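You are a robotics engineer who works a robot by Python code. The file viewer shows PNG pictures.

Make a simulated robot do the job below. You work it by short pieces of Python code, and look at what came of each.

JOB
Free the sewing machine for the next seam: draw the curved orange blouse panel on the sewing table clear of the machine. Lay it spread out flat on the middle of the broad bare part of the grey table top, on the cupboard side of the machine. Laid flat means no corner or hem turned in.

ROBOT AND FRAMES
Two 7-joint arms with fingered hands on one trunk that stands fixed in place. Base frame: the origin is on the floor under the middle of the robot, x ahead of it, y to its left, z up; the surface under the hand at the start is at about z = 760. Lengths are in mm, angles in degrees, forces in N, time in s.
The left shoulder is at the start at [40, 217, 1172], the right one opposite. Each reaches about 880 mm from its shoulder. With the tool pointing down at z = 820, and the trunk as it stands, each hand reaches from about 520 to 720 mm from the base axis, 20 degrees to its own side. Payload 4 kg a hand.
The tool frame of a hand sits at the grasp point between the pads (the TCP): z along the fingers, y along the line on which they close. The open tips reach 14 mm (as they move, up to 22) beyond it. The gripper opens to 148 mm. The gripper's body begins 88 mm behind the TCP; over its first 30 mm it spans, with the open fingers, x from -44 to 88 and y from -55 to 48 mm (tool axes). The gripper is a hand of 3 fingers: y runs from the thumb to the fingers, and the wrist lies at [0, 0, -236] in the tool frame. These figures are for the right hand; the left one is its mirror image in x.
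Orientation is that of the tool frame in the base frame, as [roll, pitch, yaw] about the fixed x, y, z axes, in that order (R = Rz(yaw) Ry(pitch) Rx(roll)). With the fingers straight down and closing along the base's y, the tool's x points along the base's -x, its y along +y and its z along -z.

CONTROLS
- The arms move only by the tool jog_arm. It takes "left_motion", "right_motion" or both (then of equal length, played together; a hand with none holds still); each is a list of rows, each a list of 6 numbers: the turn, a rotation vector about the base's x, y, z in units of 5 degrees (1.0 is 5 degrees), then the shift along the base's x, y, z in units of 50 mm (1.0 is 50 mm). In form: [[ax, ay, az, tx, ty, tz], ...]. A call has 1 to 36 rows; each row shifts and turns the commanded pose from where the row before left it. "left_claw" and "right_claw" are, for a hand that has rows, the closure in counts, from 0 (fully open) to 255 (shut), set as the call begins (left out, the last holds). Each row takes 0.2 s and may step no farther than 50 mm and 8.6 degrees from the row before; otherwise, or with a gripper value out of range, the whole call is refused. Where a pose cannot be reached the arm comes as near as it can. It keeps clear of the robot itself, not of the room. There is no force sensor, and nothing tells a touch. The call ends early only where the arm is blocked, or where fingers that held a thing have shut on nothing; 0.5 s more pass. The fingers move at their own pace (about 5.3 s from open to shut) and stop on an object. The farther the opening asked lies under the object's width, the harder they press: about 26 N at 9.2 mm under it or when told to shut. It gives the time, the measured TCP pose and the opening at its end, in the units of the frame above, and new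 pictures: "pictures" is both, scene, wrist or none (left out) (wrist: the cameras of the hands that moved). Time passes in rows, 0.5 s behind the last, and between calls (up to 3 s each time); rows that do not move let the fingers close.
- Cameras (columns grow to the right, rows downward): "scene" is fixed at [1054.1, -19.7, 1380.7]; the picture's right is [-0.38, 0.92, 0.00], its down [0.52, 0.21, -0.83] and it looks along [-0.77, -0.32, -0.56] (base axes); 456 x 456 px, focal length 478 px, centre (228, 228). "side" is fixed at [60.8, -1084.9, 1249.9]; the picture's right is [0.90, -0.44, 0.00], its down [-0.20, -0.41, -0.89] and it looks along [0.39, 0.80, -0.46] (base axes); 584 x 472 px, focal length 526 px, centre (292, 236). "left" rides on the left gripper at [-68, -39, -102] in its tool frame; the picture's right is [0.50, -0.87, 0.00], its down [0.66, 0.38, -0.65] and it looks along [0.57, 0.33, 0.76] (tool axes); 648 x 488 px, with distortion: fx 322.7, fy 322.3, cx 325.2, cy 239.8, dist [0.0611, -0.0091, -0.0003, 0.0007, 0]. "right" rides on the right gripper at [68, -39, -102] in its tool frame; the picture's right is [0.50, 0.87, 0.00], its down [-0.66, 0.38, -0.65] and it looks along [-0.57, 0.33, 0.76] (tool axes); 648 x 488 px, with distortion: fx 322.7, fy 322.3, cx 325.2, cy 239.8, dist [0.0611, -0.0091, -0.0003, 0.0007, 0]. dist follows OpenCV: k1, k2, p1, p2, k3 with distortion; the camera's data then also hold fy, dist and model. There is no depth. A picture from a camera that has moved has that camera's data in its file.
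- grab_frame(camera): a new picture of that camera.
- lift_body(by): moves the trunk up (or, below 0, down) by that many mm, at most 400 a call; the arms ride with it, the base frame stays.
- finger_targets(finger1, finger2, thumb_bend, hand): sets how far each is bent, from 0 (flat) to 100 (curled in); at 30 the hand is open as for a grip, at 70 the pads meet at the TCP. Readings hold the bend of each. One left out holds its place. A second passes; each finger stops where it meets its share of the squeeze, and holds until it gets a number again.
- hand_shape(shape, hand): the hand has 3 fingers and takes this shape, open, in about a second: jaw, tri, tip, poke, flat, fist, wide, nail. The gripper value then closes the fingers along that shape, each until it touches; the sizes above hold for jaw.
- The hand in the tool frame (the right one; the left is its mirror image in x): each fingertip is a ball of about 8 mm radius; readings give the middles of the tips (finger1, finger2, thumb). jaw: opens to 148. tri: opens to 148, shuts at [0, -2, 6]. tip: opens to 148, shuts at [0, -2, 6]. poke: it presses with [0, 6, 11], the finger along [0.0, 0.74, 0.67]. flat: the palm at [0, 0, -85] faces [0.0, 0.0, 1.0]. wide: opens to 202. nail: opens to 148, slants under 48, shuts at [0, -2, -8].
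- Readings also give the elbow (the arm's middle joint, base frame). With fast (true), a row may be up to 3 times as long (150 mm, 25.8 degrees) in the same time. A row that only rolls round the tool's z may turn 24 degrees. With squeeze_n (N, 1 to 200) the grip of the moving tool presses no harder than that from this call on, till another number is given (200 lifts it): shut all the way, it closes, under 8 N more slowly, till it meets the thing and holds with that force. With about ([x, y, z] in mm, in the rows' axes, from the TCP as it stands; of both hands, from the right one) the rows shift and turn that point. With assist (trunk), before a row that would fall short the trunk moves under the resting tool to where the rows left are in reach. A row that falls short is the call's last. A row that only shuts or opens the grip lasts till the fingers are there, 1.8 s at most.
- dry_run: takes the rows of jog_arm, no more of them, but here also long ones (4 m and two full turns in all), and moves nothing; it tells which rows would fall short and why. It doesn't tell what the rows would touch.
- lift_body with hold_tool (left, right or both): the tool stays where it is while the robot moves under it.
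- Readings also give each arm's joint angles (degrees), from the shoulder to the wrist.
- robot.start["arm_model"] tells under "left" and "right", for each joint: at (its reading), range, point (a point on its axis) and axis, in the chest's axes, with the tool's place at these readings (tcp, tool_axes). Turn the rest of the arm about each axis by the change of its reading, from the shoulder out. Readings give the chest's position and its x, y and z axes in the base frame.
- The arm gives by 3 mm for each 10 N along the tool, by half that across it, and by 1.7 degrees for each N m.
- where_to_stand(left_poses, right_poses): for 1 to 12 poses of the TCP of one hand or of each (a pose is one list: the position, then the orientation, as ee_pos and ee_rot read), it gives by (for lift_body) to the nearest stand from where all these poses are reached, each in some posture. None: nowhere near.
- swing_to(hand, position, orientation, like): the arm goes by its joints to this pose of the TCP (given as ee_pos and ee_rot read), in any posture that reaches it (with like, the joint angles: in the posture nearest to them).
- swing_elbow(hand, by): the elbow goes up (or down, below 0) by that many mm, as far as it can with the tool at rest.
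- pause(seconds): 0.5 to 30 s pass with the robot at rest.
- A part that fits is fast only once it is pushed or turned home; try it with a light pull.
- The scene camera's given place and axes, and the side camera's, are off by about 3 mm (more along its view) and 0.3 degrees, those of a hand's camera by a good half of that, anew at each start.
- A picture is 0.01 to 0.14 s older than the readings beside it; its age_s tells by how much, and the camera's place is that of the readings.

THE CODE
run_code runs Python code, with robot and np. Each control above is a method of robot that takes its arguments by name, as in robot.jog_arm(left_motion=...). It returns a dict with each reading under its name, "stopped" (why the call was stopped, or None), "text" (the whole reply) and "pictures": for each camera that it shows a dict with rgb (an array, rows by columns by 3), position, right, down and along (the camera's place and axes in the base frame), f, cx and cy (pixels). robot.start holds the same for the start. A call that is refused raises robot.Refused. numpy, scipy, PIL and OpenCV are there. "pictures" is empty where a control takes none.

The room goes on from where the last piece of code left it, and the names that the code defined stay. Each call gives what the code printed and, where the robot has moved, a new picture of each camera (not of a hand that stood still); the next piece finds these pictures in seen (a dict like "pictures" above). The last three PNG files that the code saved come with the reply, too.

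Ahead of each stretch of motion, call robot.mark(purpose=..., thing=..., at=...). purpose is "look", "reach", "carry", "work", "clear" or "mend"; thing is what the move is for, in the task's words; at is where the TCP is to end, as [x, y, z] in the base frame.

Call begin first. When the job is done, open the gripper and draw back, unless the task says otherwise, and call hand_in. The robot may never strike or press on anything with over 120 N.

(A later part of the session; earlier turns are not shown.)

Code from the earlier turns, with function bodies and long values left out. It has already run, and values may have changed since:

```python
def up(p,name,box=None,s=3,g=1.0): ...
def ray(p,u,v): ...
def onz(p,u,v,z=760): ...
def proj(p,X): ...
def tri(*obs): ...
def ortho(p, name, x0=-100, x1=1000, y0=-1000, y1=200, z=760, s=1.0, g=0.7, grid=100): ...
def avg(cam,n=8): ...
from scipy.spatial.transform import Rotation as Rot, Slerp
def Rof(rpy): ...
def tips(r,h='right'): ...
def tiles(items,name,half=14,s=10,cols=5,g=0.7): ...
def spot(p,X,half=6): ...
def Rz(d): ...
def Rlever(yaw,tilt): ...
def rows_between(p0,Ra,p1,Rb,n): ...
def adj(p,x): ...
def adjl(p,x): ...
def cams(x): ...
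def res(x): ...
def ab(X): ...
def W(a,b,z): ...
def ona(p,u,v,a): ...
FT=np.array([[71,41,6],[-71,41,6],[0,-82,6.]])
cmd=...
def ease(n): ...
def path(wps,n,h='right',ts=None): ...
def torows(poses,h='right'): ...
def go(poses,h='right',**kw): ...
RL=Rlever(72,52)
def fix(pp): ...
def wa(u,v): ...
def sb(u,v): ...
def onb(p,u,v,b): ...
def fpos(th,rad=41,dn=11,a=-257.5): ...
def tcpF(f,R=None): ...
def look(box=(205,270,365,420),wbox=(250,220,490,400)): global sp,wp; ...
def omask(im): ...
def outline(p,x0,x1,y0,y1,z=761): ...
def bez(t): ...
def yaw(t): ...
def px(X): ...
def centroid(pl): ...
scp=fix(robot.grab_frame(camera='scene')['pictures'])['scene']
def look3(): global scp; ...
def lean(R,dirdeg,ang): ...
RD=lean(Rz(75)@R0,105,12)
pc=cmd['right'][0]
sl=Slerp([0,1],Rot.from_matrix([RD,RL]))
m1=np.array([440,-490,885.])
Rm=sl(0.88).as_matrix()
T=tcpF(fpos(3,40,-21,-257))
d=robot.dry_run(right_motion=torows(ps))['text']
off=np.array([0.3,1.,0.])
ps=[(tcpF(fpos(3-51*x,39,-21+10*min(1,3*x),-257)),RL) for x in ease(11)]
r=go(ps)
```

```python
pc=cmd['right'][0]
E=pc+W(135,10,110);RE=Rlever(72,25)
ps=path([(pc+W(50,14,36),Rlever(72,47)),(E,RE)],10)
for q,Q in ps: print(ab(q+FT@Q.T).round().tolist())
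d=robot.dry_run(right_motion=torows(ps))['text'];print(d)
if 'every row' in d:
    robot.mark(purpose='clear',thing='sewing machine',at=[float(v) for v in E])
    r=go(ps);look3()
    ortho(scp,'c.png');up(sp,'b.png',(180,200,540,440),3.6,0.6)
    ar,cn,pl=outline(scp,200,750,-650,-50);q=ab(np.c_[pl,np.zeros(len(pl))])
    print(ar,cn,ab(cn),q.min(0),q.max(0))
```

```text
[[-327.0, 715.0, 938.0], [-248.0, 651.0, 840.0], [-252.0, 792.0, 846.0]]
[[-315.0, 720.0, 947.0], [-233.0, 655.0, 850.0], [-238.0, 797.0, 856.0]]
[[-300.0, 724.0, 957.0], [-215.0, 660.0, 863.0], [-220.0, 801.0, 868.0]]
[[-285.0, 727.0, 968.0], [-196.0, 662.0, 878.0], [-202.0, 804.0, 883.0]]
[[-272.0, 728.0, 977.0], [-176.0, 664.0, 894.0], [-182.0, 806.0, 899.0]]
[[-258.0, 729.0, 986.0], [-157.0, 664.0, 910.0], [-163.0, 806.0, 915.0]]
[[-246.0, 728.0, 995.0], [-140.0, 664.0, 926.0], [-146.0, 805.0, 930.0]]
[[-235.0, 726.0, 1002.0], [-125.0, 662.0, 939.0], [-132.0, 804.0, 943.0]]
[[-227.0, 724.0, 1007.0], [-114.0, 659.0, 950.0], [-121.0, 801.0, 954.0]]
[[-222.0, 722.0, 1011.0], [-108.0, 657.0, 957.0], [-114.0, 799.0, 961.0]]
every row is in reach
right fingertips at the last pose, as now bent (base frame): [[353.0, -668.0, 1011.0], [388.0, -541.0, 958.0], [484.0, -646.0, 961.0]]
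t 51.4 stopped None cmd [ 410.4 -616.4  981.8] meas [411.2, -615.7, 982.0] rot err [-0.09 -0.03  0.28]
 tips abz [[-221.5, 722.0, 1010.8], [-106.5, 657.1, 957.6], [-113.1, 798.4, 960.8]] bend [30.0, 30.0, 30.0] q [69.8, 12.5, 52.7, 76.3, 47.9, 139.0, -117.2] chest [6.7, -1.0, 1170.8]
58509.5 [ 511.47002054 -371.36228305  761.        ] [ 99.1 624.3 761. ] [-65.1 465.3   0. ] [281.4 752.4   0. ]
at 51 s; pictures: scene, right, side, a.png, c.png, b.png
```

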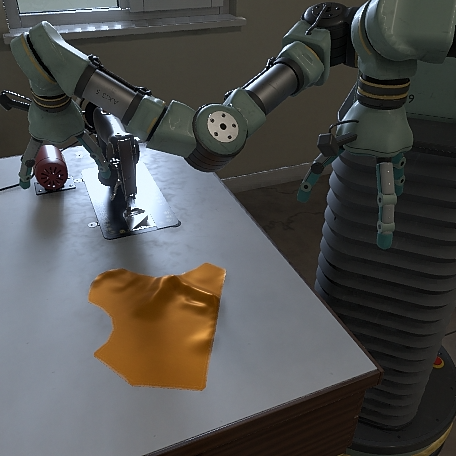

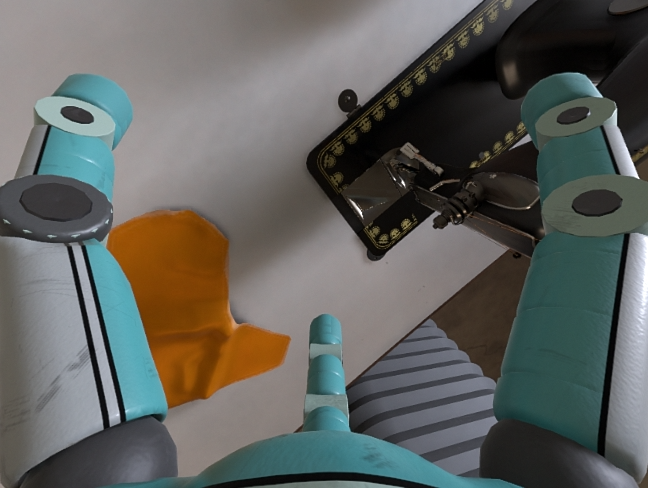

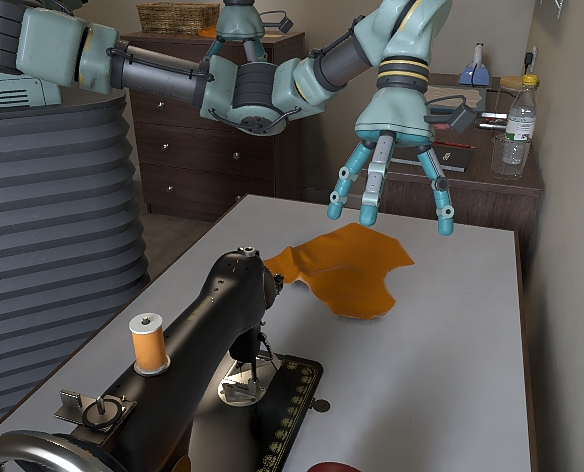

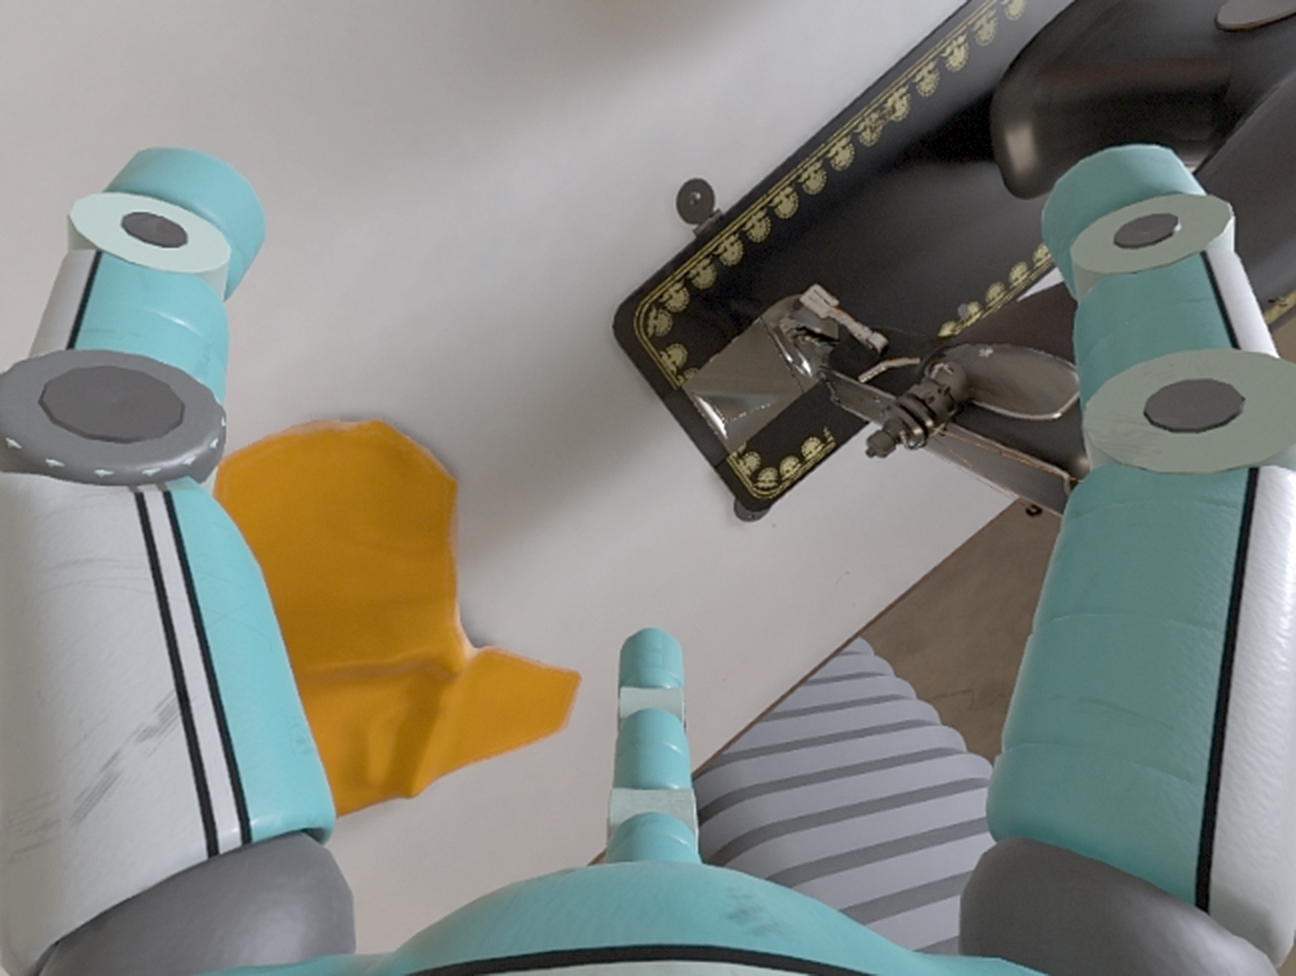

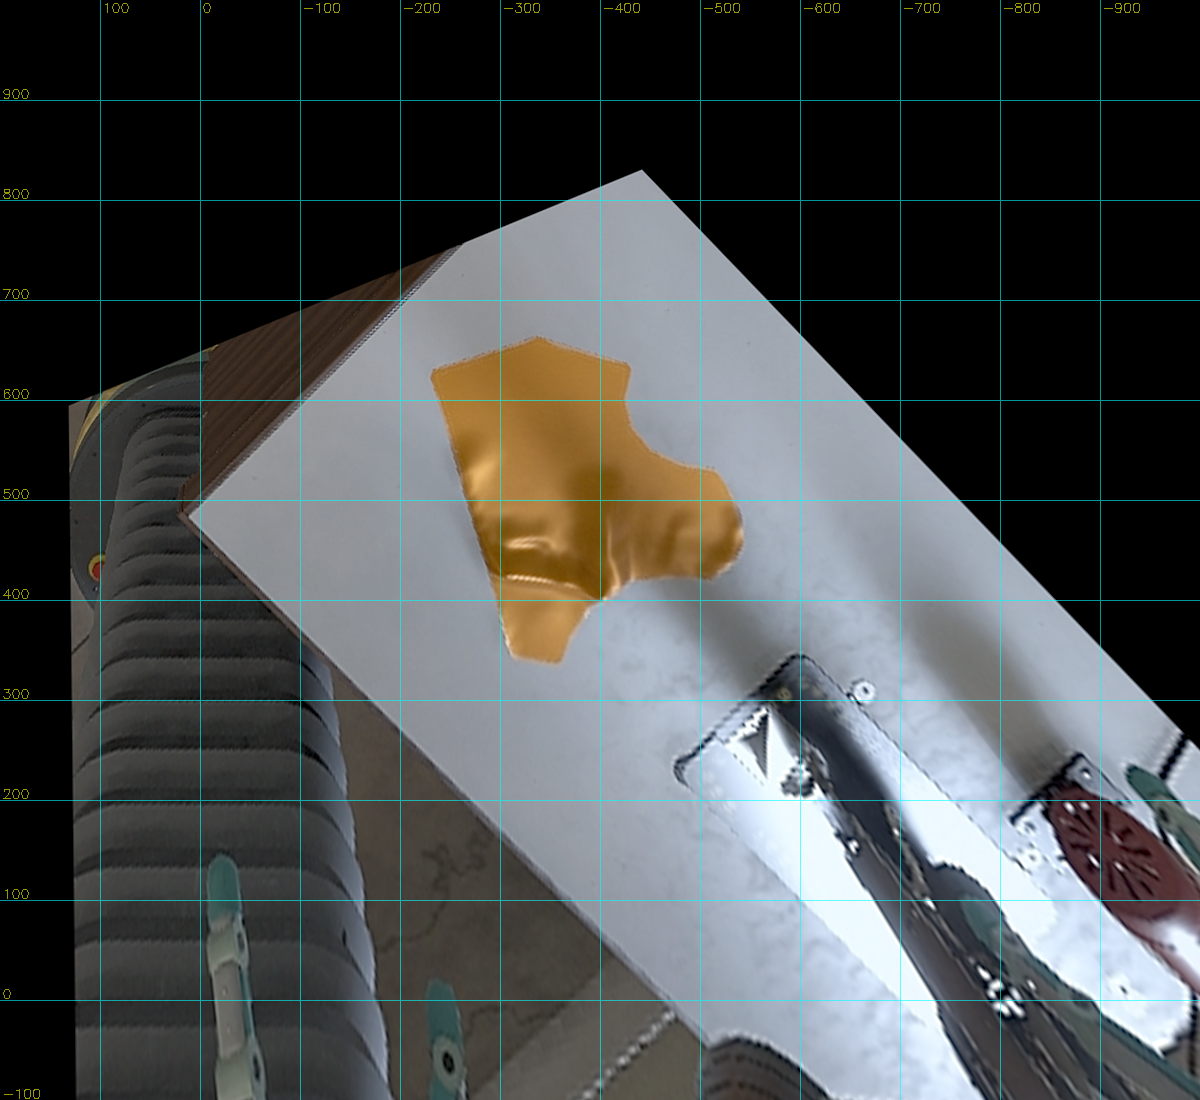

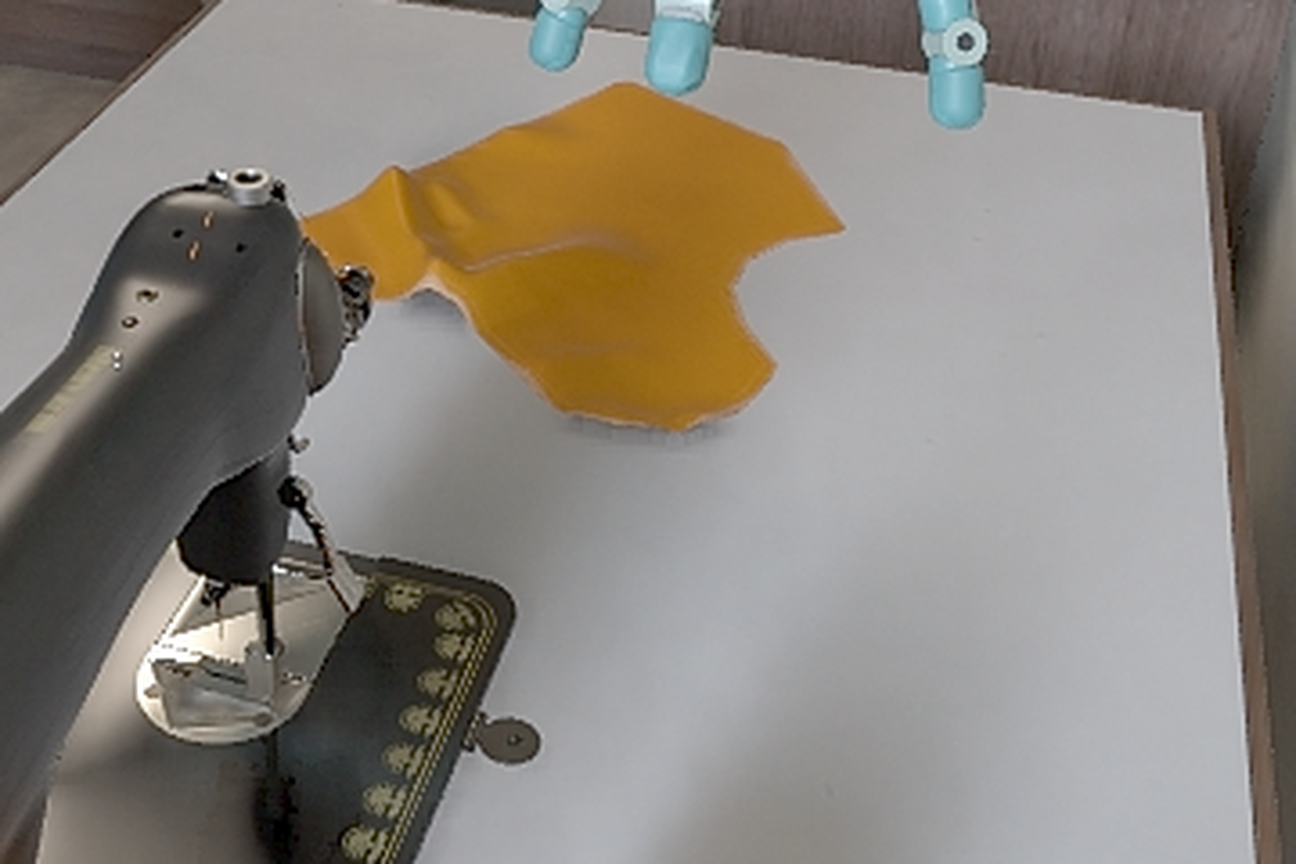

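Request:
hand_in()

```text
Handed in.
```

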